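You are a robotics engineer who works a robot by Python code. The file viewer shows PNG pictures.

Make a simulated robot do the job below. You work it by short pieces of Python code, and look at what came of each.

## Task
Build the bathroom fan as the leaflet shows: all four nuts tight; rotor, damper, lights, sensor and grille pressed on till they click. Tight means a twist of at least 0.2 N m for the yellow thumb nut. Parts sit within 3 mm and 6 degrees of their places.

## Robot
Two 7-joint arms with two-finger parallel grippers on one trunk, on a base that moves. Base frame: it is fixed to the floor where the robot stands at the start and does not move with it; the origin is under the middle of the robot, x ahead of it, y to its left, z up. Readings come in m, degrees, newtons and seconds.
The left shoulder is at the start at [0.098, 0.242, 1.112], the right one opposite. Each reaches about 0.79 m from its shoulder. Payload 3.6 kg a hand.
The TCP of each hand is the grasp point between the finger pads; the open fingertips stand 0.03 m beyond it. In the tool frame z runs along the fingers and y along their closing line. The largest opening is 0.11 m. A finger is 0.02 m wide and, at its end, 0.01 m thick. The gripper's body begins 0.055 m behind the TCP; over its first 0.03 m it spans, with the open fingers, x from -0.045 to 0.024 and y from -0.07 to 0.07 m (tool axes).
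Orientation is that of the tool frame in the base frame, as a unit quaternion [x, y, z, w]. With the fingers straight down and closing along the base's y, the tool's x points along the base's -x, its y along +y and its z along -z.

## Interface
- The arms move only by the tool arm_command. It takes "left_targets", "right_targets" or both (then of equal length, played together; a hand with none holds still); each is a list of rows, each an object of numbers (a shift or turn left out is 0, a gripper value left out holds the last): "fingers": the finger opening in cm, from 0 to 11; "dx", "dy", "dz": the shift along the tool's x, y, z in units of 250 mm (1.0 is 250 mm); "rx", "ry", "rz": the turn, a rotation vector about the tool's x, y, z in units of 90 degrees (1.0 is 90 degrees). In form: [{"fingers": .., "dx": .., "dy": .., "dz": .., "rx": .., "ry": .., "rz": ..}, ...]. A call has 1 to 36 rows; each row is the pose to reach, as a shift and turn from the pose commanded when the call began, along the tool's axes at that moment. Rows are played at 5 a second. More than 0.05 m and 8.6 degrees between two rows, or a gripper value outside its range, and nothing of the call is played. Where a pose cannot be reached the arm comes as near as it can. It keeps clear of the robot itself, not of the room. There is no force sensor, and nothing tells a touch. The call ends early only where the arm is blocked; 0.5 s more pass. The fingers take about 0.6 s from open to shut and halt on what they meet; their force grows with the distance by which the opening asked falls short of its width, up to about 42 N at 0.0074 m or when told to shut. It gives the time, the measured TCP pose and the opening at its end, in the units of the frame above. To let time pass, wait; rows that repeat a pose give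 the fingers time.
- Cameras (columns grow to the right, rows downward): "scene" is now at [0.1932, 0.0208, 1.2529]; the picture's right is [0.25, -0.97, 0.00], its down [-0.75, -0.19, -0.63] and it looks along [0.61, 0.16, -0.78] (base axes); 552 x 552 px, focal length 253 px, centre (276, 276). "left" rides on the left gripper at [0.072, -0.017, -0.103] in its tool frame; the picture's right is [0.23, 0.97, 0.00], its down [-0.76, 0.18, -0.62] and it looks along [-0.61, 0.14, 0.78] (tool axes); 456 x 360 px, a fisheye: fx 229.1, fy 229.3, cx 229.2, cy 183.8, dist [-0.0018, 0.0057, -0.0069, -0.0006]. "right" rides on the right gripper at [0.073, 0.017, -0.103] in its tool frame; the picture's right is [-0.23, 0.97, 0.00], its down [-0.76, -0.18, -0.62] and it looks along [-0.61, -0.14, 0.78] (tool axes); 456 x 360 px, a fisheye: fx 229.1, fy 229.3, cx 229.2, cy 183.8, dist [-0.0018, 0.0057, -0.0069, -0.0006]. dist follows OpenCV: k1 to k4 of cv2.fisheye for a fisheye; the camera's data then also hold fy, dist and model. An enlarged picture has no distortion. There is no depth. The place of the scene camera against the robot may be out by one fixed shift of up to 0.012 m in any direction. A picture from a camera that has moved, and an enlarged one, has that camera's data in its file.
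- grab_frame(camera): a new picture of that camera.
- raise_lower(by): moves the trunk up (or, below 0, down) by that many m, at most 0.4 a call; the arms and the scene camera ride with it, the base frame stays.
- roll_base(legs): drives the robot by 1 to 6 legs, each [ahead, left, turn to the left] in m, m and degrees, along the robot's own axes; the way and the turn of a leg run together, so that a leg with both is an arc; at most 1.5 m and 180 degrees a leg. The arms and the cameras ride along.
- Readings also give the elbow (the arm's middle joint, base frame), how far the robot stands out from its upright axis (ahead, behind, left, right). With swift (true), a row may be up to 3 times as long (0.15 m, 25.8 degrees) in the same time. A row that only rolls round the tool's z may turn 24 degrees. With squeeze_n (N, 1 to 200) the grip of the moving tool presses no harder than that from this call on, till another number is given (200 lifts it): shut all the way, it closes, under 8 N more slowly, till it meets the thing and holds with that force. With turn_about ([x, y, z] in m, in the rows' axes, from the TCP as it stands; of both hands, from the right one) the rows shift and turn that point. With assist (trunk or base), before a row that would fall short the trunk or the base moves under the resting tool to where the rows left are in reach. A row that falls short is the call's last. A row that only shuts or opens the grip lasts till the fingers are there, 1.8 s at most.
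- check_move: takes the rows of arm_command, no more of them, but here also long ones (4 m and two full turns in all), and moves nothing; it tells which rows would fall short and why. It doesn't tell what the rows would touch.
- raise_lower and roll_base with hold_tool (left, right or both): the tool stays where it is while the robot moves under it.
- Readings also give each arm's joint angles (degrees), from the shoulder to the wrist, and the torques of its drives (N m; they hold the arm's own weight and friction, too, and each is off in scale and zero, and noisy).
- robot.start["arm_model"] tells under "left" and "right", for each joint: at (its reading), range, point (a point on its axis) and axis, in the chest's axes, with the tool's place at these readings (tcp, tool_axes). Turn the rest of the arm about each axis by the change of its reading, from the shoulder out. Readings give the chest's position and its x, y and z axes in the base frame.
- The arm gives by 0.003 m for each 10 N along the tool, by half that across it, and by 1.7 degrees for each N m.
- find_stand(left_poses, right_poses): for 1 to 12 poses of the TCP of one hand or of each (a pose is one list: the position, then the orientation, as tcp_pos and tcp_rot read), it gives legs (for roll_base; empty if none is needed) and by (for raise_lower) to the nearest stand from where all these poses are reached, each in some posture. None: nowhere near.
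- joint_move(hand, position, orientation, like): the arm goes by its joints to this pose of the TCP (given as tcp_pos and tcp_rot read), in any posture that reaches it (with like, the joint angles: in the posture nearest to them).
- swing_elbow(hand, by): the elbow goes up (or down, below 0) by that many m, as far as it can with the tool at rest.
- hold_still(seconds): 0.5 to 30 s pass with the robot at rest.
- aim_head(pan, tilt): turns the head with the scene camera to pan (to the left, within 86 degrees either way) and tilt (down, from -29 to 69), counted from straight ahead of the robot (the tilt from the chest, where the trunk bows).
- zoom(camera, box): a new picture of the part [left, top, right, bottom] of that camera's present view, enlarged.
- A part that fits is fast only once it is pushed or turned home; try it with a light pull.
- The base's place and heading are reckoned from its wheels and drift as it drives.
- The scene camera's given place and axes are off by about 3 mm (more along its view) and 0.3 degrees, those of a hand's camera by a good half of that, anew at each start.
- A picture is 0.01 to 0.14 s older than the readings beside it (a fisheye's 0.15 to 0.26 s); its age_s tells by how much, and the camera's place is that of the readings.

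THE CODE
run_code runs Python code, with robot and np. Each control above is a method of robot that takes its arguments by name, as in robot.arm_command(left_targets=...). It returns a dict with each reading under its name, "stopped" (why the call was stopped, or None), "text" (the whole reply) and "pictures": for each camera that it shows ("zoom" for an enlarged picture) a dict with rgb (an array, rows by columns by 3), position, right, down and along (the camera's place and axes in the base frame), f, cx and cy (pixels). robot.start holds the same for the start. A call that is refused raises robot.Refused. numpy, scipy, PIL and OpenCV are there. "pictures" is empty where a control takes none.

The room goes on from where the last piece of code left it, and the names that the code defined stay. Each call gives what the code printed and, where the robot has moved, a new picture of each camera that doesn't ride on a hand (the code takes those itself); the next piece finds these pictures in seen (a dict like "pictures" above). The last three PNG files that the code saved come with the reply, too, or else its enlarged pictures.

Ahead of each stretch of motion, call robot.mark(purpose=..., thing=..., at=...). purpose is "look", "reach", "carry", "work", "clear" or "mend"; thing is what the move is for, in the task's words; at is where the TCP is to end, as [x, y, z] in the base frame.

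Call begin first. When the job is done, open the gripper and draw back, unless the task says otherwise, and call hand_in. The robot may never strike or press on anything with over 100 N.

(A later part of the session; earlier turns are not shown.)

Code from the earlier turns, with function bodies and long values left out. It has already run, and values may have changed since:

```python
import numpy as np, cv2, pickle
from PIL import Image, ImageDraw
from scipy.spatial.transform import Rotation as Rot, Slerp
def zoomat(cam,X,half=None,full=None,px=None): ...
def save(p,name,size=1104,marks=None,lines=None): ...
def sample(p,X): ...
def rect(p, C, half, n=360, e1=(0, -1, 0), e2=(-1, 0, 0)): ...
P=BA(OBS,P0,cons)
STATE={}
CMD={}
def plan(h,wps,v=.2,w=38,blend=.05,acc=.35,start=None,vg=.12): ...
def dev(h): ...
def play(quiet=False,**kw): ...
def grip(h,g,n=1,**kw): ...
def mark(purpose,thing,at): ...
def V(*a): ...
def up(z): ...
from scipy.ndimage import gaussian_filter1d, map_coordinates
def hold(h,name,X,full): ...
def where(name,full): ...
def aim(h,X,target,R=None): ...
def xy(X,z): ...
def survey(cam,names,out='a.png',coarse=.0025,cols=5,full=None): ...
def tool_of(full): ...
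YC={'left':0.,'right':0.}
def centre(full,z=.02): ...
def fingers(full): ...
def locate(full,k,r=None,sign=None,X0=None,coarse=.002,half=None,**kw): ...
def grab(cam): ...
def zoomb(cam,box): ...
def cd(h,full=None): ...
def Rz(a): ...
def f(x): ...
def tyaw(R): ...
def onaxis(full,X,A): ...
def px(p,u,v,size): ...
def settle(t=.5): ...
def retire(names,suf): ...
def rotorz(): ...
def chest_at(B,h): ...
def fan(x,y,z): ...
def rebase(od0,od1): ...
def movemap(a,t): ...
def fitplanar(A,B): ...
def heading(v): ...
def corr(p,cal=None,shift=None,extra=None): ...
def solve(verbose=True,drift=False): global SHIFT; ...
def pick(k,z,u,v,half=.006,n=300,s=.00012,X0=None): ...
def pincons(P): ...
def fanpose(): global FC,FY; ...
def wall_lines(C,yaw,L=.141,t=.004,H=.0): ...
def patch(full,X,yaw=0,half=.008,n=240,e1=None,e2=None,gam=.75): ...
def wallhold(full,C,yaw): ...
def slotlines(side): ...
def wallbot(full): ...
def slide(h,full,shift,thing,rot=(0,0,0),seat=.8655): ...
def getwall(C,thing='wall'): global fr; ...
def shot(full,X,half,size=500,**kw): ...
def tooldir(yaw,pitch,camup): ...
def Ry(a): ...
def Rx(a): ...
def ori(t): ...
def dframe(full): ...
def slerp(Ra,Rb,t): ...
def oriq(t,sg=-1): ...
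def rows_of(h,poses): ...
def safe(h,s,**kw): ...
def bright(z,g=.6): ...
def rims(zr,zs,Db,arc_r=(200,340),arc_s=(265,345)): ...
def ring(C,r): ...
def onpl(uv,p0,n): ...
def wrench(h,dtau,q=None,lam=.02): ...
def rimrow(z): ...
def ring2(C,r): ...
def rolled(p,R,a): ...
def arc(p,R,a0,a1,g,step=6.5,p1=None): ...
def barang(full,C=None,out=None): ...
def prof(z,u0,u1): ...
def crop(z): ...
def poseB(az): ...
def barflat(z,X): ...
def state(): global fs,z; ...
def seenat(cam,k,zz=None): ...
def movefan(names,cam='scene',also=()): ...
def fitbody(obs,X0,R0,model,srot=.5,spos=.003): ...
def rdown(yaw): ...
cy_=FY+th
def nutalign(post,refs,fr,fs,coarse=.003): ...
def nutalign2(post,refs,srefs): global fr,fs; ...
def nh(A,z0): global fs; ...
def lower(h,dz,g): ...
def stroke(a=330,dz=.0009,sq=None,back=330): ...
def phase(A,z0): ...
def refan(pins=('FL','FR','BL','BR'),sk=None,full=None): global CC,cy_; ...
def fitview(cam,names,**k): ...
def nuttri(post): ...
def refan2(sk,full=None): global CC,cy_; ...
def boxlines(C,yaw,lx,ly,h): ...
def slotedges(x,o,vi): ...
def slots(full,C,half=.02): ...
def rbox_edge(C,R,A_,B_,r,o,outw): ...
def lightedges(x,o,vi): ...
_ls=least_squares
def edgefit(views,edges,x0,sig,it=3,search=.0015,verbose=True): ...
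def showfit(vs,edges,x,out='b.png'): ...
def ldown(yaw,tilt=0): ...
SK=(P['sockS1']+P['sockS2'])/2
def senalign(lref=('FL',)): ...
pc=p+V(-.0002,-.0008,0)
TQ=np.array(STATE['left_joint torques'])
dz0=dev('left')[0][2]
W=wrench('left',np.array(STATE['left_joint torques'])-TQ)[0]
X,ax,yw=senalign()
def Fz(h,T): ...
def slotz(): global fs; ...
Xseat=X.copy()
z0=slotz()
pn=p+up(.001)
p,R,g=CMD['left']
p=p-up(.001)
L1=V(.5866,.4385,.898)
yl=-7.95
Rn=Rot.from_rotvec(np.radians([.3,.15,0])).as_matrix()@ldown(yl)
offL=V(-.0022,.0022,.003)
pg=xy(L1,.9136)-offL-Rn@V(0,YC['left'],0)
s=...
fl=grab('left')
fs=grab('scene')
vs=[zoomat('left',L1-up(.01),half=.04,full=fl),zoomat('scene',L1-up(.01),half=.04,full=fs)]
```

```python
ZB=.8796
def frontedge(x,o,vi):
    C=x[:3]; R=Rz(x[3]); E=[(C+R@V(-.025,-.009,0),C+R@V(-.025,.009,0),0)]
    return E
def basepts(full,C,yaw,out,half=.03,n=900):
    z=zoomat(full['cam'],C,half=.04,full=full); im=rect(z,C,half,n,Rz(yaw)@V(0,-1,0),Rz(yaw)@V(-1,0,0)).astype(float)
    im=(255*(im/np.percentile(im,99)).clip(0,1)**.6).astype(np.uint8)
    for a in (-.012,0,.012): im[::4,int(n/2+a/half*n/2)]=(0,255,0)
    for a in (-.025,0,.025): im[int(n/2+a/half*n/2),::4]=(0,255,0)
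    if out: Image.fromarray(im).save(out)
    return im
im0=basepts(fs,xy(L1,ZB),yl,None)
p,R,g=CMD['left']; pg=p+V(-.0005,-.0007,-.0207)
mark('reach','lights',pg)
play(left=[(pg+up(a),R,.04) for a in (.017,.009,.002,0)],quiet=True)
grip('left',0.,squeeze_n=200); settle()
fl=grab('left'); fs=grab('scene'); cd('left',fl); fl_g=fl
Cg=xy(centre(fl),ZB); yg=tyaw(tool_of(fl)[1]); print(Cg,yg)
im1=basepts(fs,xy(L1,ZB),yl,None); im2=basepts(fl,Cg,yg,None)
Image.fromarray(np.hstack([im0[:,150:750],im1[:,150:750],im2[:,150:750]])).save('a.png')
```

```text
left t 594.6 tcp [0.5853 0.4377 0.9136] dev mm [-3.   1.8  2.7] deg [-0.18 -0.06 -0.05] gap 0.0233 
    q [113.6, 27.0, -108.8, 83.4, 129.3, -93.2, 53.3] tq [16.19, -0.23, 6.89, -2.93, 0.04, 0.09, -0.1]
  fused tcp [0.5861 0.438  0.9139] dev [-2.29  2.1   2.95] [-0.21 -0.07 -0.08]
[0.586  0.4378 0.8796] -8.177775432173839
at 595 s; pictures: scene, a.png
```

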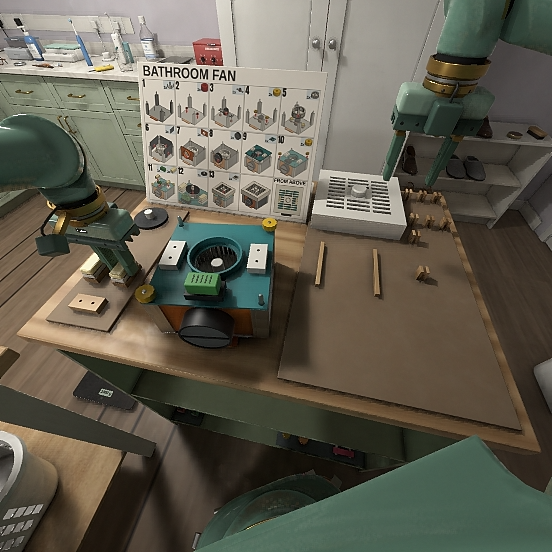

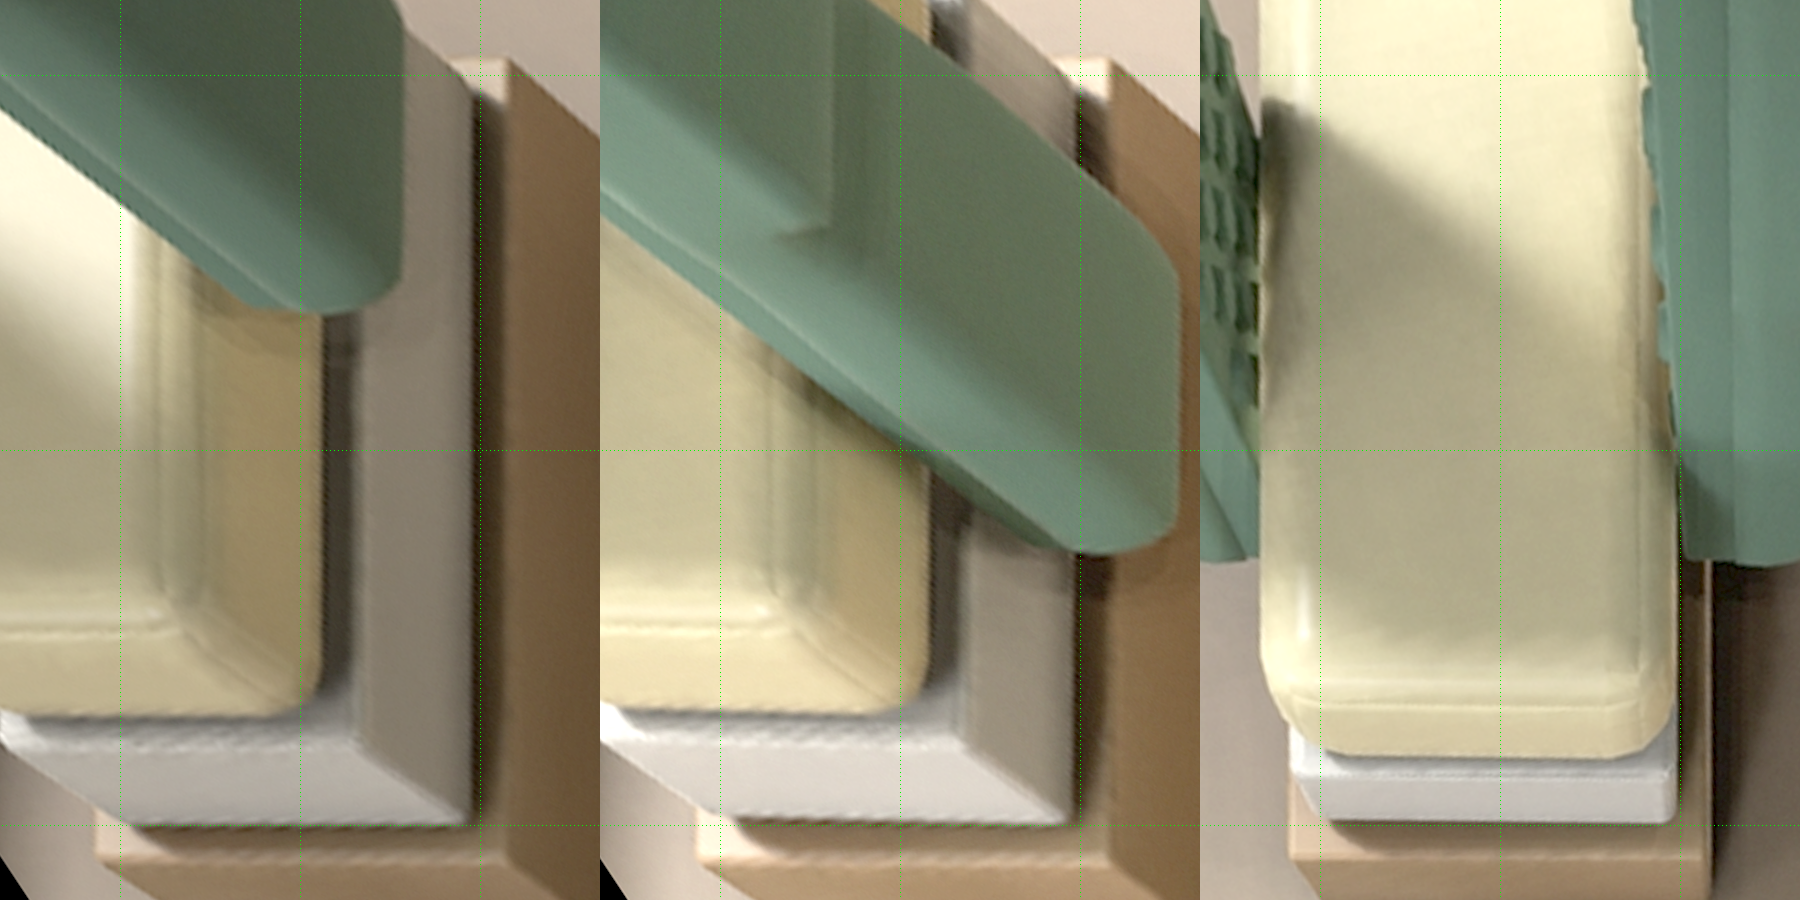

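```python
def holdlight(full,C,yaw):
    hold('left','bot',C,full); hold('left','botx',C+Rz(yaw)@V(.02,0,0),full); hold('left','botd',C-up(.03),full)
holdlight(fl,Cg+Rz(yg)@V(.0001,-.0001,0),yg)
SK=(P['sockR1']+P['sockR2'])/2
p,R,g=CMD['left']; Rn=Rot.from_rotvec(np.radians([.1,.1,0])).as_matrix()@Rz(cy_-yg)@R; ph=aim('left',where('bot',fl),SK+up(.014),Rn)+V(0,0,-.0008)
mark('carry','lights',ph)
s=[(p+up(a),R,0.) for a in (.002,.007,.014)]+plan('left',[(xy(p,1.035),R,0.),(xy(ph,1.038),Rn,0.),(ph,Rn,0.)],v=.2,blend=.035,start=(p+up(.014),R,0.))
for q in s: print(np.round(q[0],3),end=' ')
safe('left',s); settle()
fl=grab('left'); fs=grab('scene'); cd('left',fl)
save(zoomat('scene',SK+up(.015),half=.05,full=fs),'a.png',800); save(fl,'b.png',800)
for sg in (1,-1):
    X0=xy(L1,ZB)+Rz(yl)@V(sg*.012,0,0); X,im=locate(fs,'sockS1',X0=X0,coarse=.003)
```

```text
[0.588 0.436 0.913] [0.588 0.436 0.918] [0.588 0.436 0.925] [0.588 0.436 0.931] [0.588 0.436 0.951] [0.588 0.436 0.983] [0.588 0.432 1.02 ] [0.585 0.4   1.035] [0.581 0.363 1.036] [0.577 0.326 1.036] [0.574 0.289 1.037] [0.57  0.252 1.037] [0.566 0.215 1.038] [0.563 0.183 1.034] [0.563 0.176 1.017] [0.563 0.176 1.01 ] left t 598.6 tcp [0.5619 0.1799 1.0125] dev mm [-0.7  4.3  2.5] deg [-0.03 -0.09 -0.09] gap 0.0233 
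    q [130.5, -5.5, -107.1, 78.8, 150.0, -94.1, 84.6] tq [14.81, 4.99, 6.17, -4.32, 0.04, 0.24, -0.08]
  fused tcp [0.562  0.1796 1.0125] dev [-0.65  3.98  2.52] [-0.09 -0.05 -0.03]
   sockS1 [0.5979 0.4368 0.8796] r 2.50 q 0.04 d [-0.63 -0.07  0.  ]
   sockS1 [0.5742 0.4401 0.8796] r 2.54 q 0.05 d [-0.55 -0.04  0.  ]
at 599 s; pictures: scene, a.png, b.png
```

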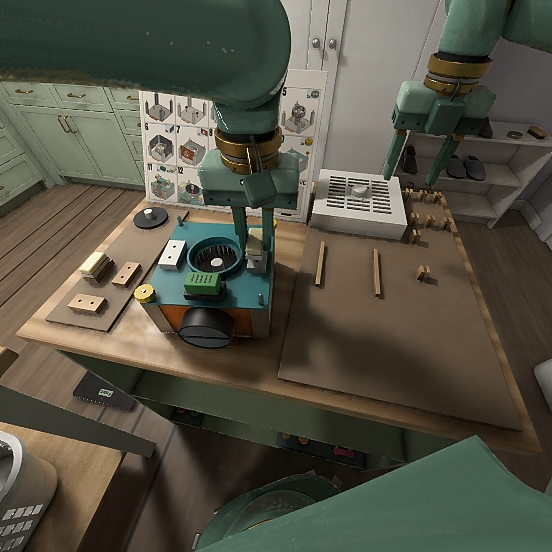

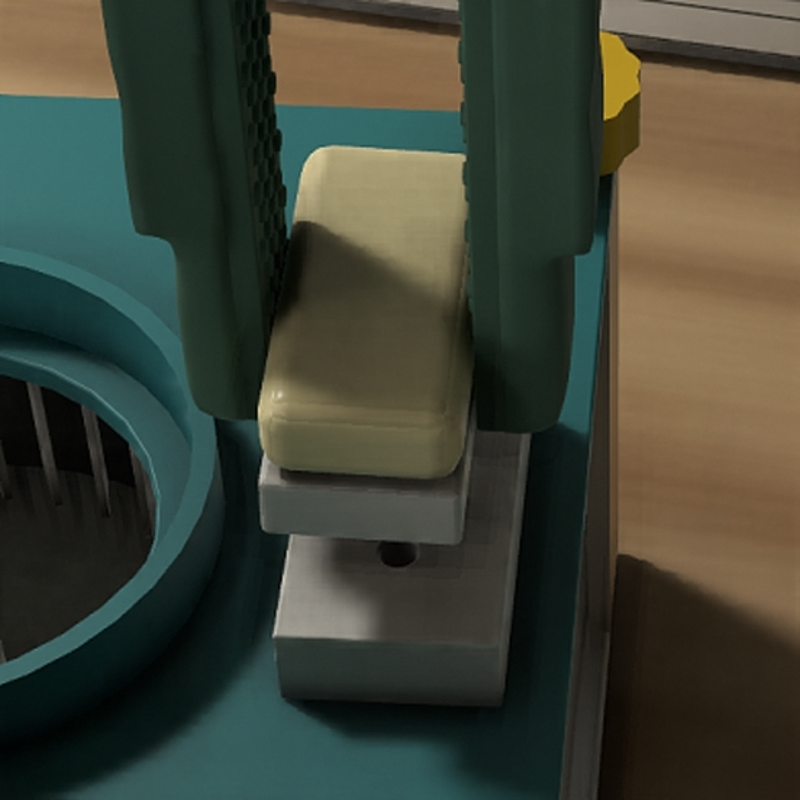

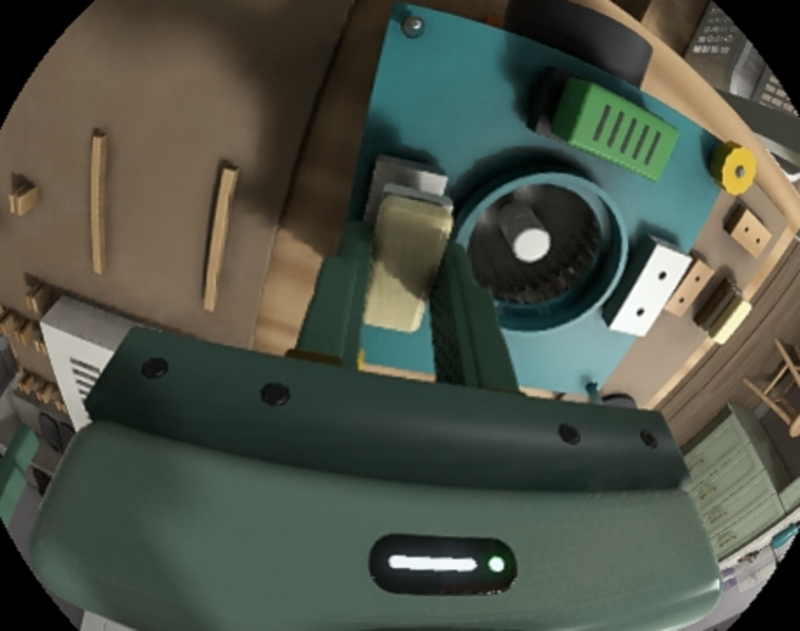

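```python
def lightalign(lref,sref):
    survey('scene',sref,out=None,full=fs); fitview('scene',sref,sr=.03,st=.0003)
    i,l=survey('left',lref,out='c.png',full=fl,coarse=.003); fitview('left',lref)
    B=where('bot',fl); ax=(where('botd',fl)-B)/.03; dx=where('botx',fl)-B; yw=np.degrees(np.arctan2(dx[1],dx[0]))
    print('bottom-socket',np.round((B-SK)*1000,2),'tilt',np.round(np.degrees(ax[:2]),2),'tip',np.round((B+ax*.008-SK)*1000,2),'yaw %.2f'%(yw-cy_))
    ia=basepts(fs,B,yw,None); ib=basepts(fl,B,yw,None)
    Image.fromarray(np.hstack([ia[450:,150:750],ib[450:,150:750]])).save('a.png')
    return B,ax,yw
B,ax,yw=lightalign(['FR','FL','sockL1','sockL2'],['FL','sockL1','sockL2']); cd('left',fl)
```

```text
s FL r2.00 q0.03 [ 0.06 -0.08]
s sockL1 r2.55 q0.04 [ 0.06 -0.07]
s sockL2 r2.51 q0.04 [ 0.06 -0.03]
view scene [0. 0. 0.] [-0.04  0.04  0.01] res [0.02 0.01 0.02]
l FR r1.50 q0.02 [0.7 0.3]
l FL r2.00 q0.04 [ 0.85 -0.71]
l sockL1 r2.49 q0.04 [ 0.38 -0.53]
l sockL2 r2.46 q0.03 [ 0.3 -0.5]
view left [0.03 0.05 0.03] [-0.52 -0.38  0.77] res [0.01 0.07 0.04 0.02]
bottom-socket [ 1.22  1.99 13.48] tilt [-0.2   0.24] tip [1.19 2.02 5.48] yaw 0.08
  fused tcp [0.5614 0.1793 1.0132] dev [-1.27  3.69  3.24] [-0.06 -0.   -0.  ]
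at 599 s; pictures: c.png, a.png
```

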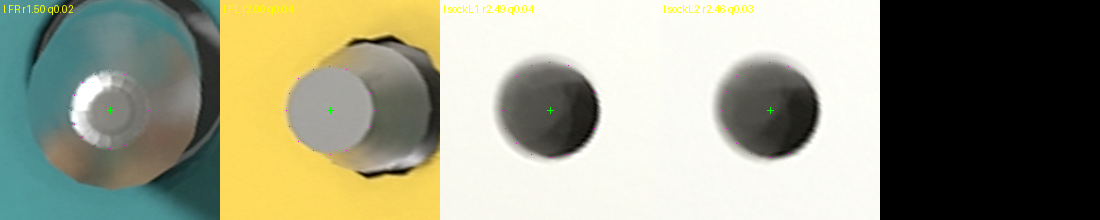

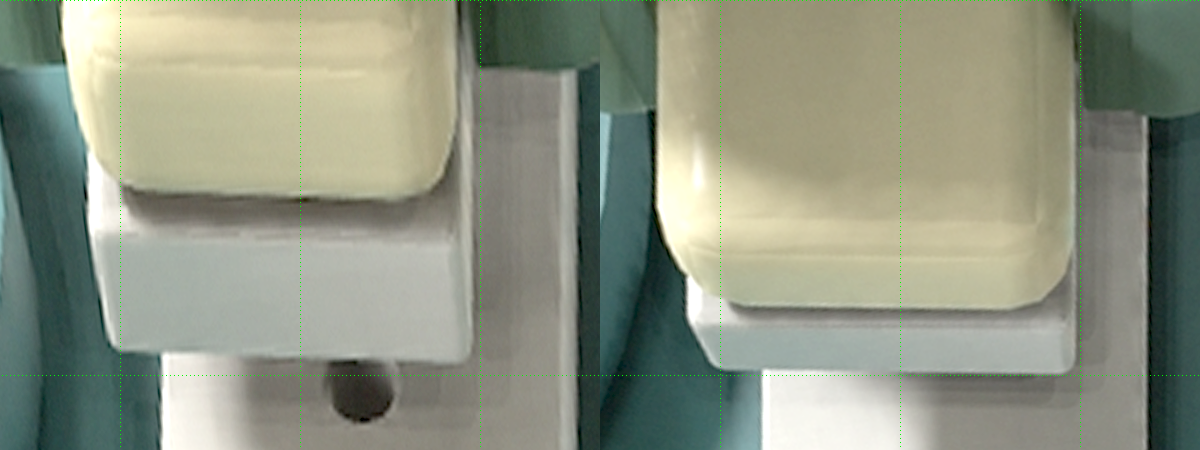

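```python
def edgeline(full,C,yaw,a0=-.025,along=(-.009,.009),search=.002,axis=0):
    z=zoomat(full['cam'],C+Rz(yaw)@(V(a0,0,0) if axis==0 else V(np.mean(along),a0,0)),half=.022,full=full); R=Rz(yaw); s=np.linspace(-search,search,101); pts=[]
    for t in np.linspace(*along,19):
        tt=t+np.linspace(-.0004,.0004,5)
        Q=(C+(a0+s[:,None,None])*R[:,0]+tt[None,:,None]*R[:,1]) if axis==0 else (C+(a0+s[:,None,None])*R[:,1]+tt[None,:,None]*R[:,0])
        im=np.sqrt(sample(z,Q).astype(float).mean(1)+4); g=np.linalg.norm(gaussian_filter1d(im,3,axis=0,order=1),axis=1); pts.append((t,s[4+g[4:-4].argmax()]))
    pts=np.array(pts); r=_ls(lambda x:(pts[:,1]-x[0]*1e-3-x[1]*pts[:,0])*1e4,[np.median(pts[:,1])*1e3,0],loss='cauchy',f_scale=.5)
    return r.x[0],np.degrees(r.x[1]),np.median(abs(r.fun))/10
def lightpose(B,yw):
    rows=[]
    for f_ in (fs,fl):
        off,sl_,q=edgeline(f_,B,yw); d=Rz(-yw)@(B+Rz(yw)@V(-.025,0,0)-corr(f_)['position']); k=-d[0]/d[2]
        bias=.8*(1+k-np.hypot(1,k))     # rounded edge
        rows.append((k,off-bias,sl_)); print('  ',f_['cam'],'k %.2f off %.2f slope %.2f q %.2f bias %.2f'%(k,off,sl_,q,bias))
    M=np.array([[1,r[0]] for r in rows]); dx,dz=np.linalg.solve(M,[r[1] for r in rows]); ps,ph_=np.linalg.solve(M,[r[2] for r in rows])
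    print('   dx %.2f dz %.2f  yaw %.2f roll %.2f'%(dx,dz,-ps,ph_)); return dx,dz,-ps,ph_
lightpose(B,yw)
print('side',edgeline(fl,B,yw,a0=-.012,along=(-.023,-.011),axis=1,search=.001))
```

```text
scene k 0.94 off 1.15 slope 2.05 q 0.03 bias 0.45
   left k 0.33 off 0.18 slope 0.87 q 0.01 bias 0.22
   dx -0.44 dz 1.20  yaw -0.22 roll 1.94
side (np.float64(0.28434052924971226), np.float64(0.12990224559474803), np.float64(0.007309238357455621))
at 599 s; pictures: 1829_zoom.png, 1830_zoom.png, 1831_zoom.png
```

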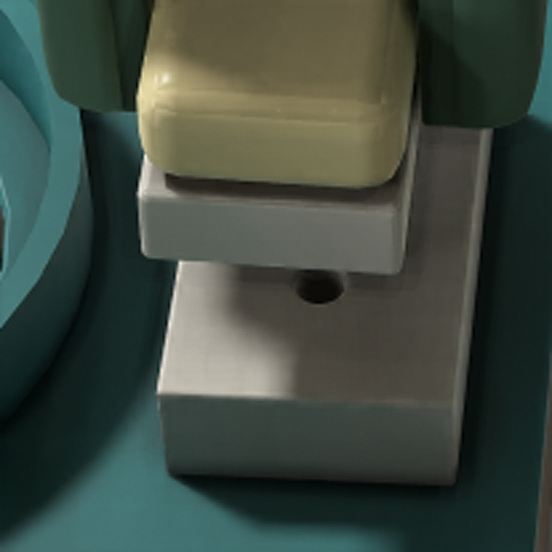

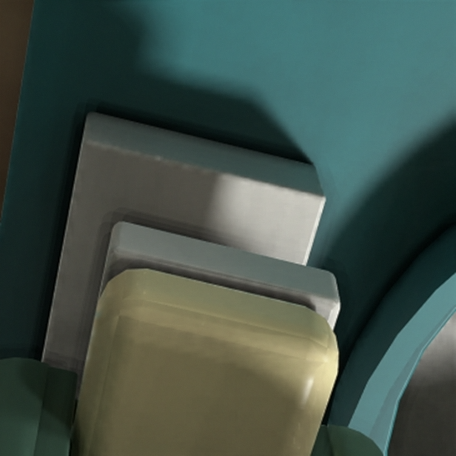

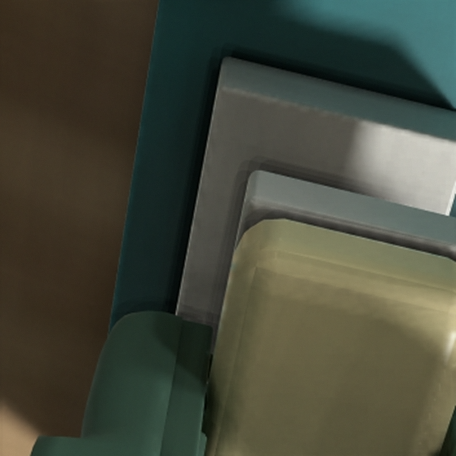

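```python
B=B+V(-.00044,.0005,.0012); ax=Rx(1.94)@V(ax[0],0,-1); yw=yw-.15
hold('left','bot',B,fl); hold('left','botx',B+Rz(yw)@V(.02,0,0),fl); hold('left','botd',B+ax*.03,fl)
p,R,g=CMD['left']; Q=Rz(cy_-yw)@Rot.from_rotvec(np.cross(ax,V(0,0,-1))).as_matrix(); R1=Q@R
Bc=B-V(-.0013,.0037,.0032)   # in the frame of the commanded pose
p1=Bc+(SK+up(.0115)-B)*V(.9,.9,1)-Q@(Bc-p)
mark('carry','lights',p1)
play(left=[((p+p1)/2,slerp(R,R1,.5),0.),(p1,R1,0.)],quiet=True); settle()
fl=grab('left'); fs=grab('scene')
B,ax,yw=lightalign(['FR','FL','sockL1','sockL2'],['FL','sockL1','sockL2']); cd('left',fl); lightpose(B,yw)
```

```text
s FL r2.00 q0.03 [ 0.07 -0.04]
s sockL1 r2.55 q0.05 [ 0.06 -0.02]
s sockL2 r2.53 q0.04 [0.08 0.01]
view scene [0. 0. 0.] [-0.04  0.02 -0.01] res [0.02 0.   0.02]
l FR r1.52 q0.02 [-0.08  0.03]
l FL r2.00 q0.02 [0.01 0.37]
l sockL1 r2.49 q0.03 [0.02 0.26]
l sockL2 r2.51 q0.03 [0.13 0.33]
view left [-0.02 -0.    0.01] [ 0.05 -0.   -0.21] res [0.03 0.05 0.05 0.03]
bottom-socket [ 0.33 -0.3  11.64] tilt [-0.16  0.11] tip [ 0.31 -0.28  3.64] yaw -0.05
  fused tcp [0.5609 0.1776 1.0102] dev [-0.93  3.07  3.4 ] [ 0.05  0.16 -0.06]
   scene k 0.93 off 0.17 slope 0.06 q 0.04 bias 0.45
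   left k 0.33 off 0.26 slope 0.18 q 0.01 bias 0.22
   dx 0.21 dz -0.54  yaw -0.24 roll -0.19
at 600 s; pictures: scene, c.png, a.png
```

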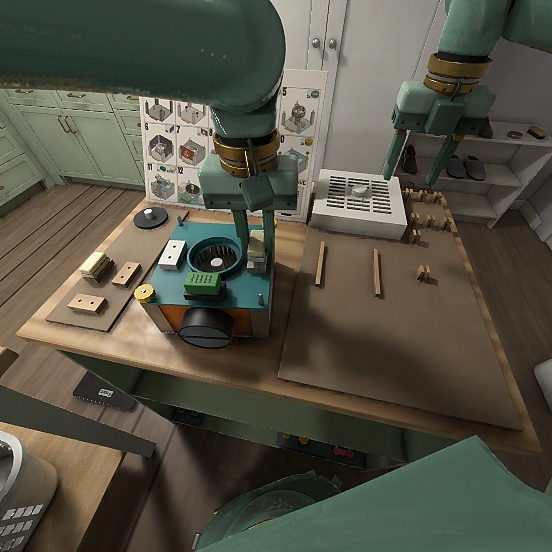

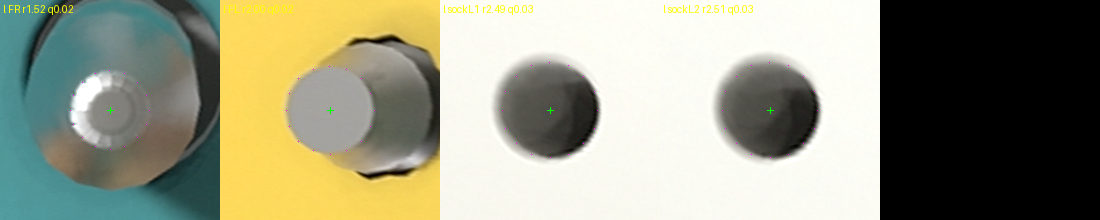

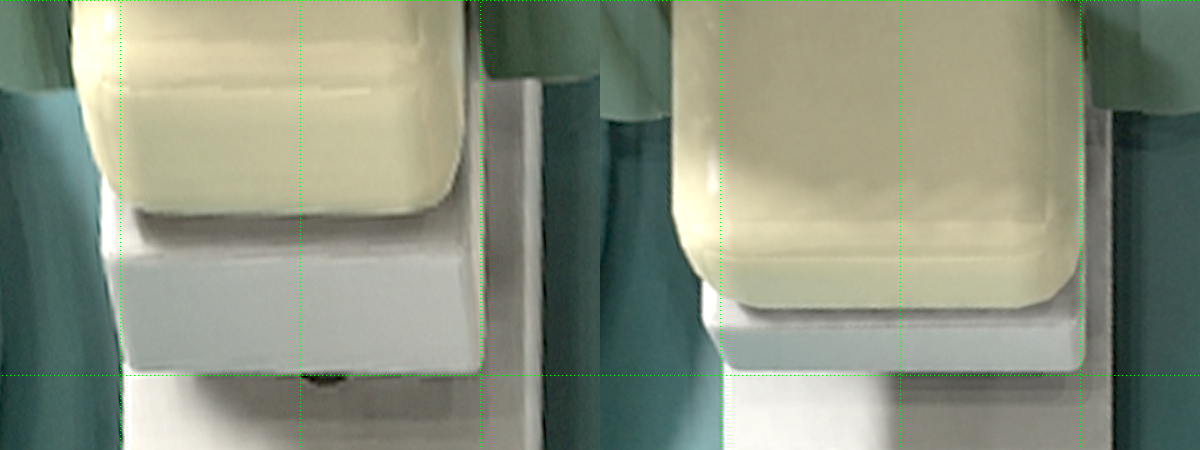

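```python
def insert(c,gap,R=None):
    global TQ,pn
    p,R0,g=CMD['left']; R=R0 if R is None else R; pc=p+c
    TQ=np.array(STATE['left_joint torques']); dz0=np.mean([dev('left')[0][2],3.2])
    mark('work','lights',pc-up(gap))
    play(left=[(pc-up(a),R,0.) for a in (.0005,.002,.0045,.007)],quiet=True)
    W=Fz('left',TQ); print(dev('left')[0],dz0,W)
    if dev('left')[0][2]-dz0<1.6:
        play(left=[(pc-up(a),R,0.) for a in ((gap+.007)/2+.001,gap+.0005)],quiet=True); print(dev('left')[0],Fz('left',TQ))
    pn=pc-up(gap); settle()
insert(V(-.0004,.0004,0),.0111)
fl=grab('left'); fs=grab('scene'); B,ax,yw=lightalign(['FR','FL','sockL1','sockL2'],['FL','sockL1','sockL2']); cd('left',fl)
save(zoomat('scene',SK+up(.008),half=.04,full=fs),'b.png',700)
```

```text
[-1.7213  2.4131  6.3902] 3.5950791222808074 [ 2.6 -0.2 -5.6]
s FL r2.00 q0.03 [ 0.06 -0.13]
s sockL1 r2.54 q0.05 [ 0.03 -0.09]
s sockL2 r2.54 q0.03 [ 0.08 -0.07]
view scene [0. 0. 0.] [-0.04  0.06  0.01] res [0.03 0.02 0.02]
l FR r1.52 q0.03 [-0.29 -0.27]
l FL r2.00 q0.02 [-0.04  0.33]
l sockL1 r2.50 q0.03 [0.09 0.17]
l sockL2 r2.51 q0.04 [0.27 0.23]
view left [-0.01  0.01  0.06] [ 0.24  0.29 -0.47] res [0.04 0.04 0.04 0.04]
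bottom-socket [-0.76 -0.06  6.7 ] tilt [ 0.11 -0.09] tip [-0.75 -0.08 -1.3 ] yaw -0.13
  fused tcp [0.5596 0.1779 1.0053] dev [-1.78  3.02  5.46] [-0.15 -0.11 -0.13]
at 602 s; pictures: scene, c.png, a.png, b.png
```

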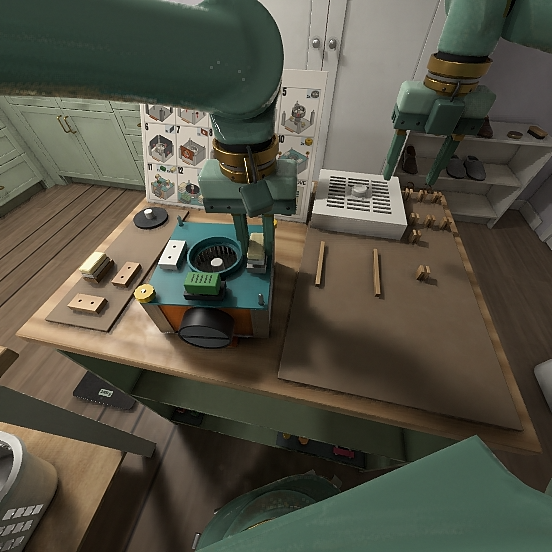

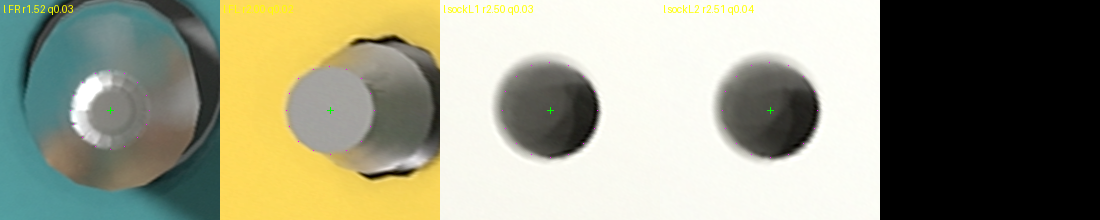

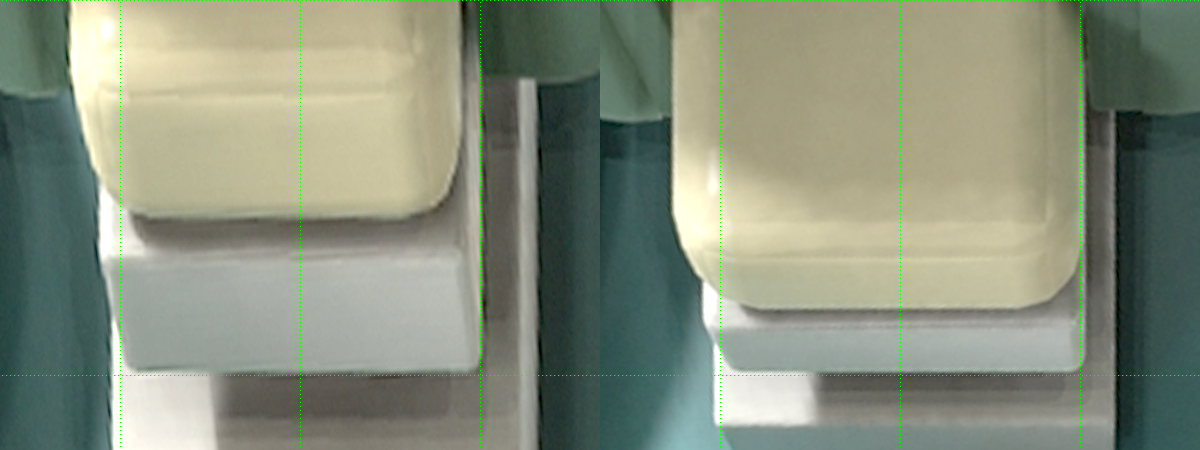

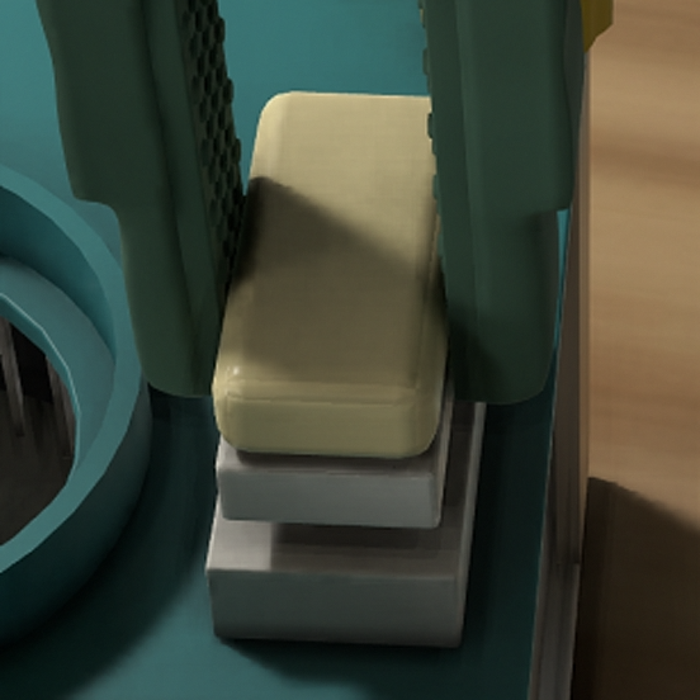

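```python
p,R,g=CMD['left']; pc=p+V(.0009,.0001,0)
mark('work','lights',pc-up(.004))
play(left=[(pc+up(.0018),R,0.),(pc+up(.001),R,0.),(pc-up(.0008),R,0.)],quiet=True); print(dev('left')[0],Fz('left',TQ))
if dev('left')[0][2]<5.2:
    play(left=[(pc-up(.003),R,0.),(pc-up(.0048),R,0.)],quiet=True); print(dev('left')[0],Fz('left',TQ))
settle(); fl=grab('left'); fs=grab('scene'); B,ax,yw=lightalign(['FR','FL','sockL1','sockL2'],['FL','sockL1','sockL2']); cd('left',fl)
save(zoomat('scene',SK+up(.008),half=.04,full=fs),'b.png',700)
```

```text
[-2.1213  2.3131  6.7902] [ 5.1 -1.4 -5.3]
s FL r2.00 q0.03 [ 0.01 -0.13]
s sockL1 r2.55 q0.04 [-0.   -0.09]
s sockL2 r2.51 q0.05 [ 0.01 -0.06]
view scene [0. 0. 0.] [-0.03  0.05  0.03] res [0.03 0.01 0.03]
l FR r1.52 q0.02 [ 0.54 -0.28]
l FL r2.00 q0.01 [0.58 0.82]
l sockL1 r2.51 q0.03 [0.99 0.84]
l sockL2 r2.51 q0.03 [1.25 0.93]
view left [-0.03  0.09 -0.01] [-0.41  0.32 -0.84] res [0.04 0.05 0.04 0.05]
bottom-socket [-0.25 -0.04  6.3 ] tilt [-0.18 -0.06] tip [-0.28 -0.05 -1.7 ] yaw -0.13
  fused tcp [0.5603 0.1779 1.0049] dev [-2.01  2.92  5.86] [-0.12  0.18 -0.13]
at 604 s; pictures: scene, c.png, a.png, b.png
```

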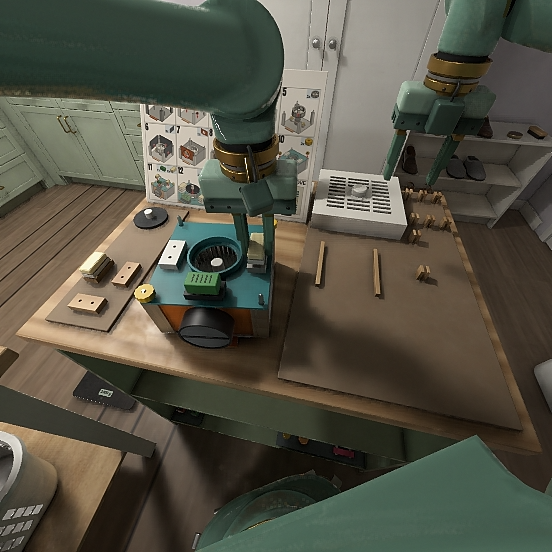

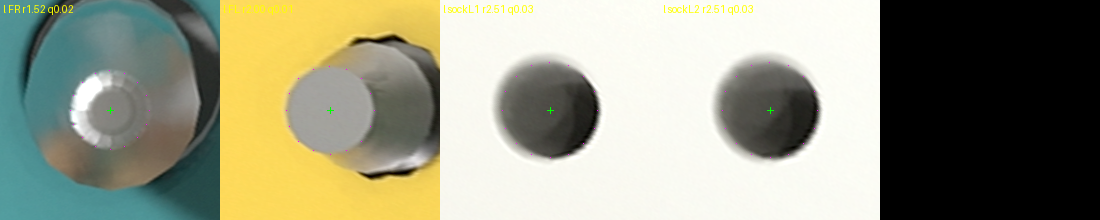

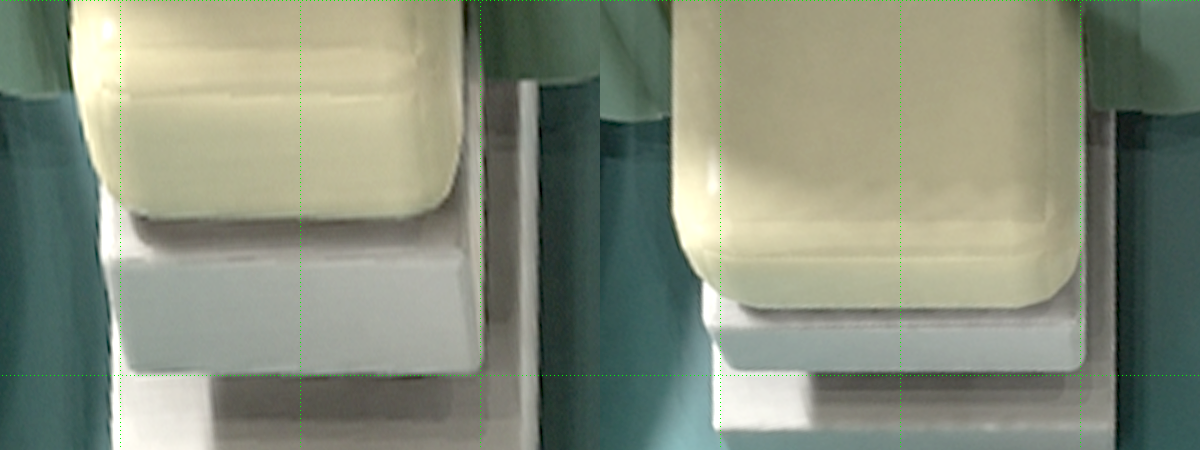

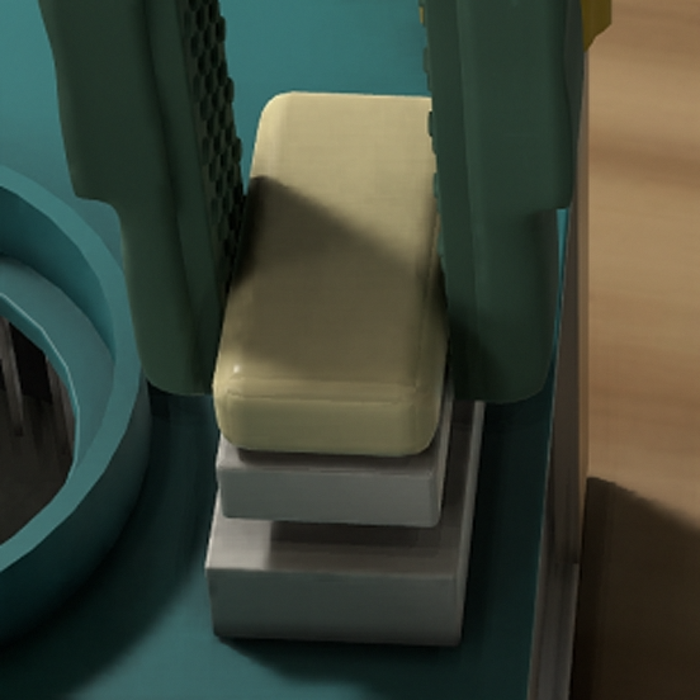

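```python
print(lightpose(B,yw))
for f_ in (fs,fl):
    print(f_['cam'],'socket front',edgeline(f_,SK,cy_,a0=-.027,along=(-.011,.011),search=.0015),'right side',edgeline(f_,SK,cy_,a0=-.014,along=(-.025,-.015),axis=1,search=.001),'left side',edgeline(f_,SK,cy_,a0=.014,along=(-.026,-.022),axis=1,search=.001))
ia=basepts(fs,SK,cy_,None); ib=basepts(fl,SK,cy_,None); Image.fromarray(np.hstack([ia[450:,150:750],ib[450:,150:750]])).save('a.png')
save(zoomb('scene',[146,168,184,206]),'b.png',900)
z=zoomat('scene',xy(L1,ZB),half=.04,full=fs); save(z,'c.png',700)
```

```text
scene k 0.91 off 0.10 slope 0.11 q 0.03 bias 0.45
   left k 0.33 off 0.26 slope -0.07 q 0.02 bias 0.22
   dx 0.25 dz -0.65  yaw 0.17 roll 0.31
(np.float64(0.2475072455376214), np.float64(-0.647458995388172), np.float64(0.16776643564227886), np.float64(0.30984059114306406))
scene socket front (np.float64(-0.050248995481571586), np.float64(0.2513577533811627), np.float64(0.1275795216077022)) right side (np.float64(-0.04858327149351147), np.float64(0.06912250561879342), np.float64(0.021926576477514052)) left side (np.float64(-0.2563115408839961), np.float64(-0.2195458610851649), np.float64(0.01735463575085803))
left socket front (np.float64(-0.03360900835084661), np.float64(0.20357624431777682), np.float64(0.04810423229586757)) right side (np.float64(-0.34144509826088465), np.float64(-0.031168679908521783), np.float64(0.009658516356299988)) left side (np.float64(-0.2604752921853518), np.float64(0.14932896844752905), np.float64(0.003026064217738448))
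at 604 s; pictures: a.png, b.png, c.png
```

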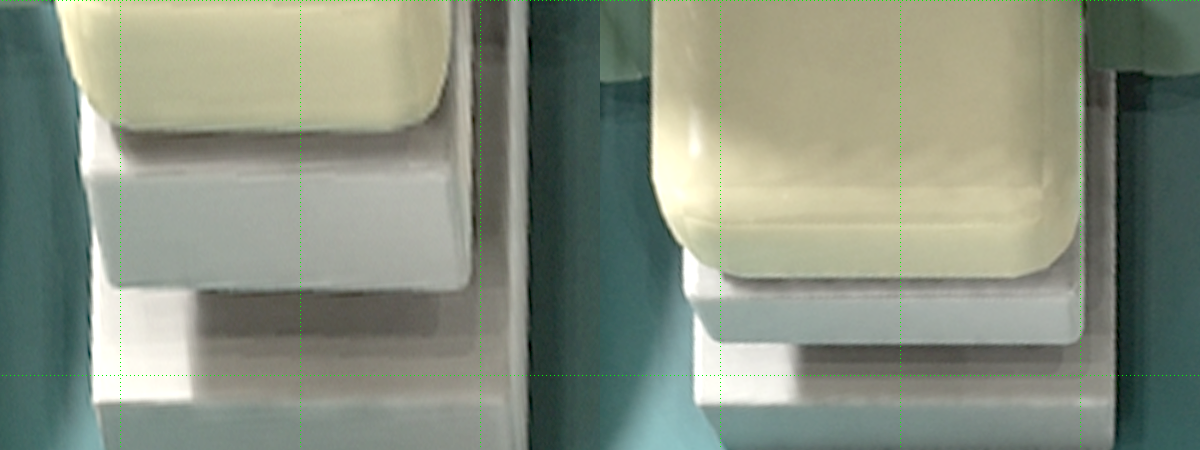

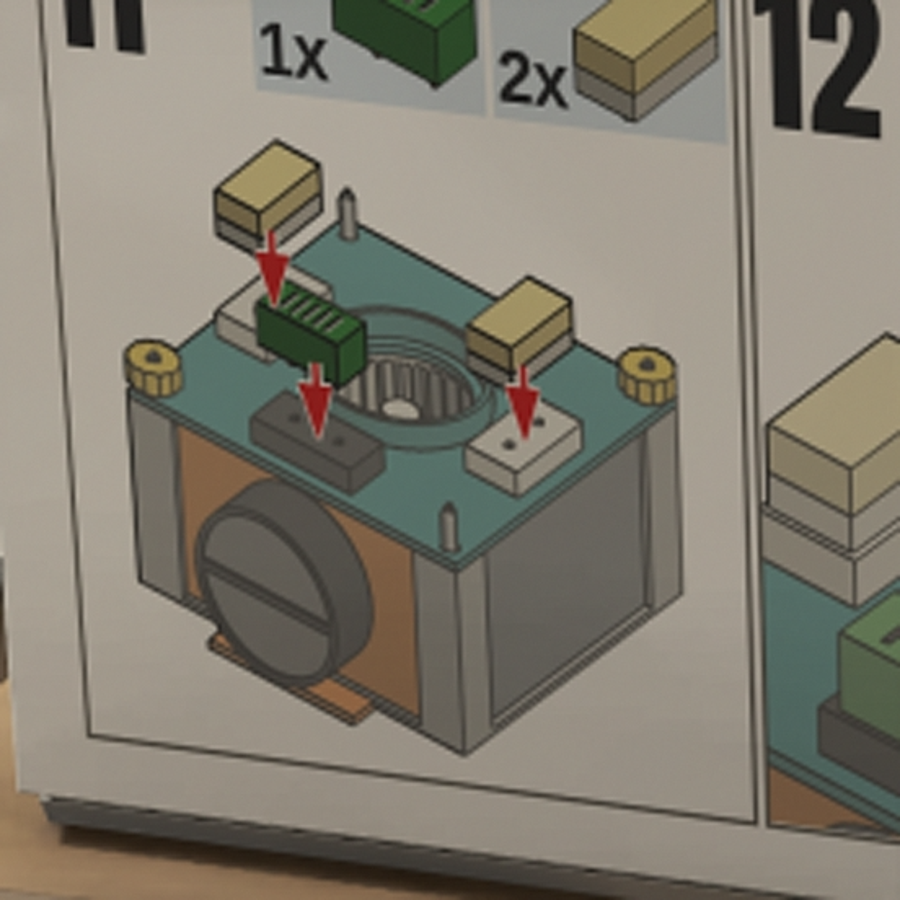

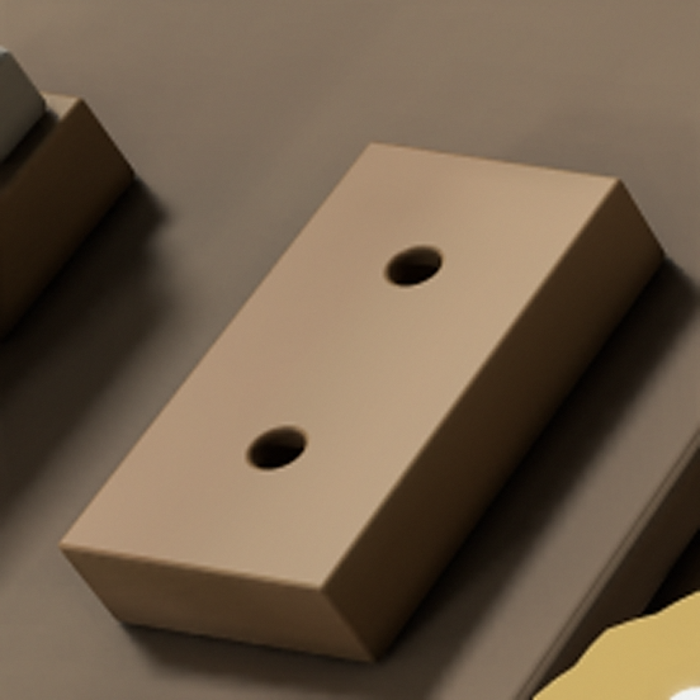

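```python
p,R,g=CMD['left']; pc=p+V(.001,0,0)
play(left=[(pc+up(.0008),R,0.),(pc,R,0.)],quiet=True); print(dev('left')[0],Fz('left',TQ))
settle(); fl=grab('left'); fs=grab('scene'); B,ax,yw=lightalign(['FR','FL','sockL1','sockL2'],['FL','sockL1','sockL2']); cd('left',fl); lightpose(B,yw)
save(zoomat('scene',SK+up(.008),half=.04,full=fs),'b.png',700)
```

```text
[-3.2213  1.5131  6.0902] [ 6.  -1.8 -4. ]
s FL r2.00 q0.03 [ 0.02 -0.09]
s sockL1 r2.54 q0.04 [-0.01 -0.07]
s sockL2 r2.51 q0.04 [ 0.01 -0.02]
view scene [ 0.  0. -0.] [-0.03  0.03  0.03] res [0.03 0.01 0.03]
l FR r1.52 q0.03 [ 0.43 -0.62]
l FL r2.00 q0.02 [ 0.56 -0.02]
l sockL1 r2.52 q0.04 [ 0.76 -0.06]
l sockL2 r2.51 q0.03 [ 0.93 -0.03]
view left [0.   0.05 0.03] [-0.37  0.6  -0.5 ] res [0.03 0.03 0.03 0.03]
bottom-socket [-0.22 -0.06  6.32] tilt [-0.3  -0.07] tip [-0.26 -0.07 -1.68] yaw -0.14
  fused tcp [0.5604 0.1779 1.0049] dev [-2.92  2.89  5.87] [-0.13  0.3  -0.14]
   scene k 0.91 off 0.12 slope 0.08 q 0.04 bias 0.45
   left k 0.33 off 0.28 slope -0.02 q 0.00 bias 0.22
   dx 0.27 dz -0.65  yaw 0.07 roll 0.16
at 605 s; pictures: scene, c.png, a.png, b.png
```

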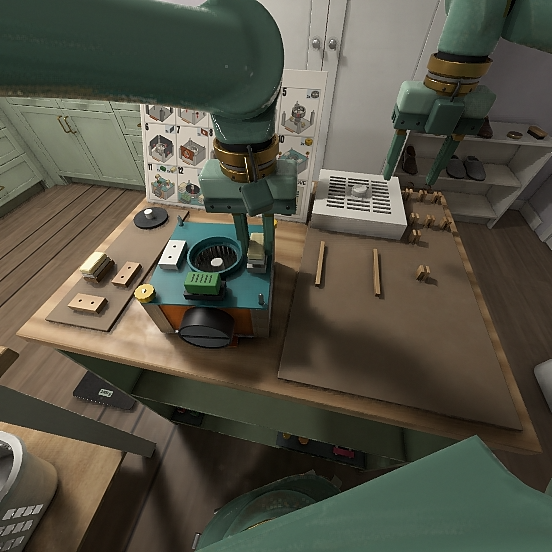

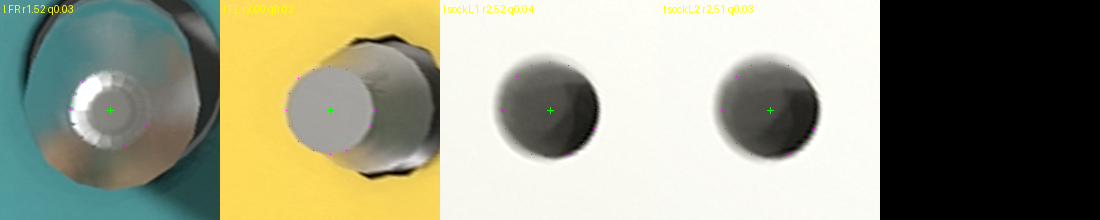

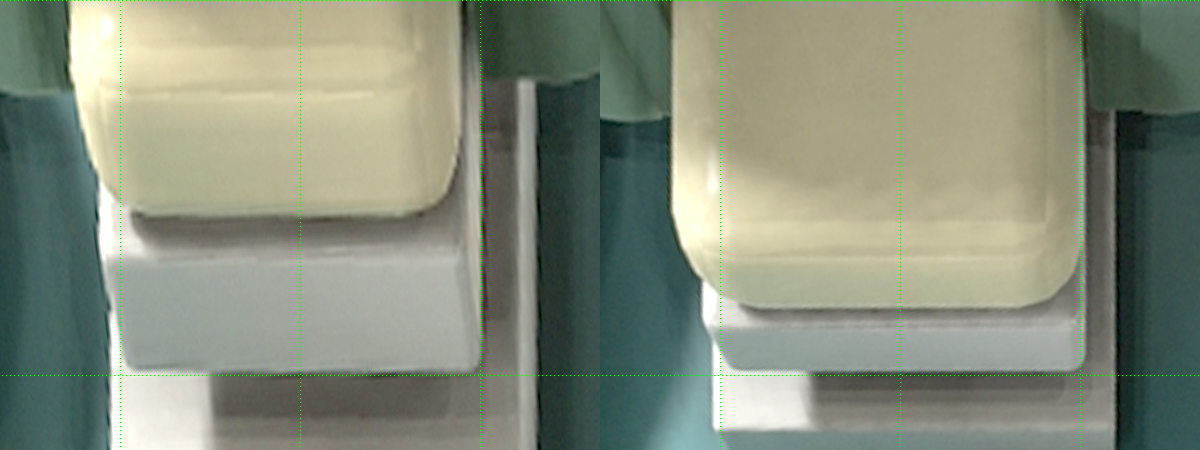

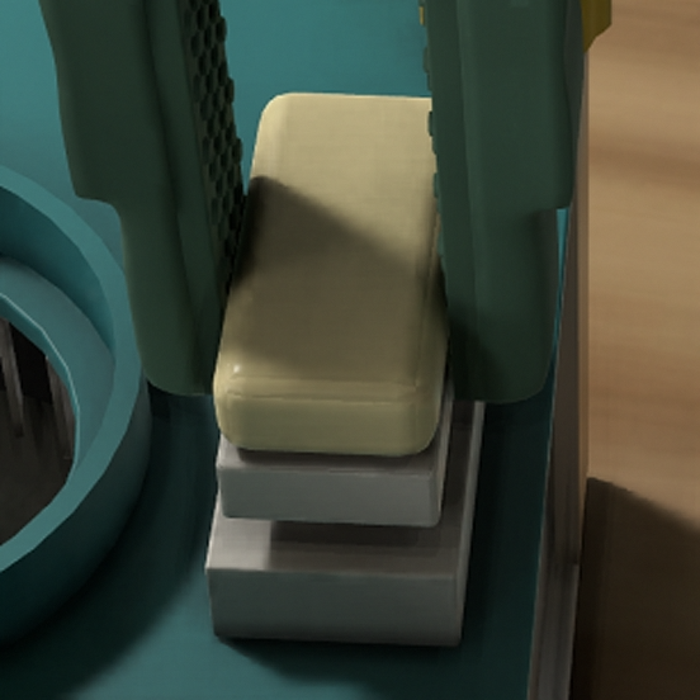

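```python
p,R,g=CMD['left']; pc=p+V(-.0015,0,0)
play(left=[(pc+up(.001),R,0.),(pc-up(.001),R,0.),(pc-up(.003),R,0.),(pc-up(.0045),R,0.)],quiet=True); print(dev('left')[0],Fz('left',TQ))
settle(); fl=grab('left'); fs=grab('scene'); B,ax,yw=lightalign(['FR','FL','sockL1','sockL2'],['FL','sockL1','sockL2']); cd('left',fl); lightpose(B,yw)
save(zoomat('scene',SK+up(.008),half=.04,full=fs),'b.png',700)
```

```text
[-2.5213  3.1131  8.5902] [  2.9  -1.1 -11.7]
s FL r2.00 q0.03 [ 0.05 -0.04]
s sockL1 r2.55 q0.03 [ 0.05 -0.02]
s sockL2 r2.51 q0.04 [0.05 0.03]
view scene [ 0.  0. -0.] [-0.04  0.01  0.01] res [0.03 0.01 0.04]
l FR r1.50 q0.03 [0.45 0.28]
l FL r2.00 q0.04 [ 0.39 -0.92]
l sockL1 r2.49 q0.04 [-0.13 -0.66]
l sockL2 r2.48 q0.03 [-0.24 -0.6 ]
view left [ 0.03  0.03 -0.03] [-0.3  -0.36  0.85] res [0.01 0.05 0.04 0.02]
bottom-socket [0.12 0.02 3.38] tilt [ 0.02 -0.06] tip [ 0.12  0.01 -4.62] yaw -0.11
  fused tcp [0.5606 0.178  1.0019] dev [-1.26  2.98  7.41] [-0.12 -0.01 -0.11]
   scene k 0.90 off 0.11 slope -0.39 q 0.03 bias 0.44
   left k 0.33 off 0.23 slope -0.17 q 0.01 bias 0.22
   dx 0.20 dz -0.59  yaw 0.03 roll -0.40
at 606 s; pictures: scene, c.png, a.png, b.png
```

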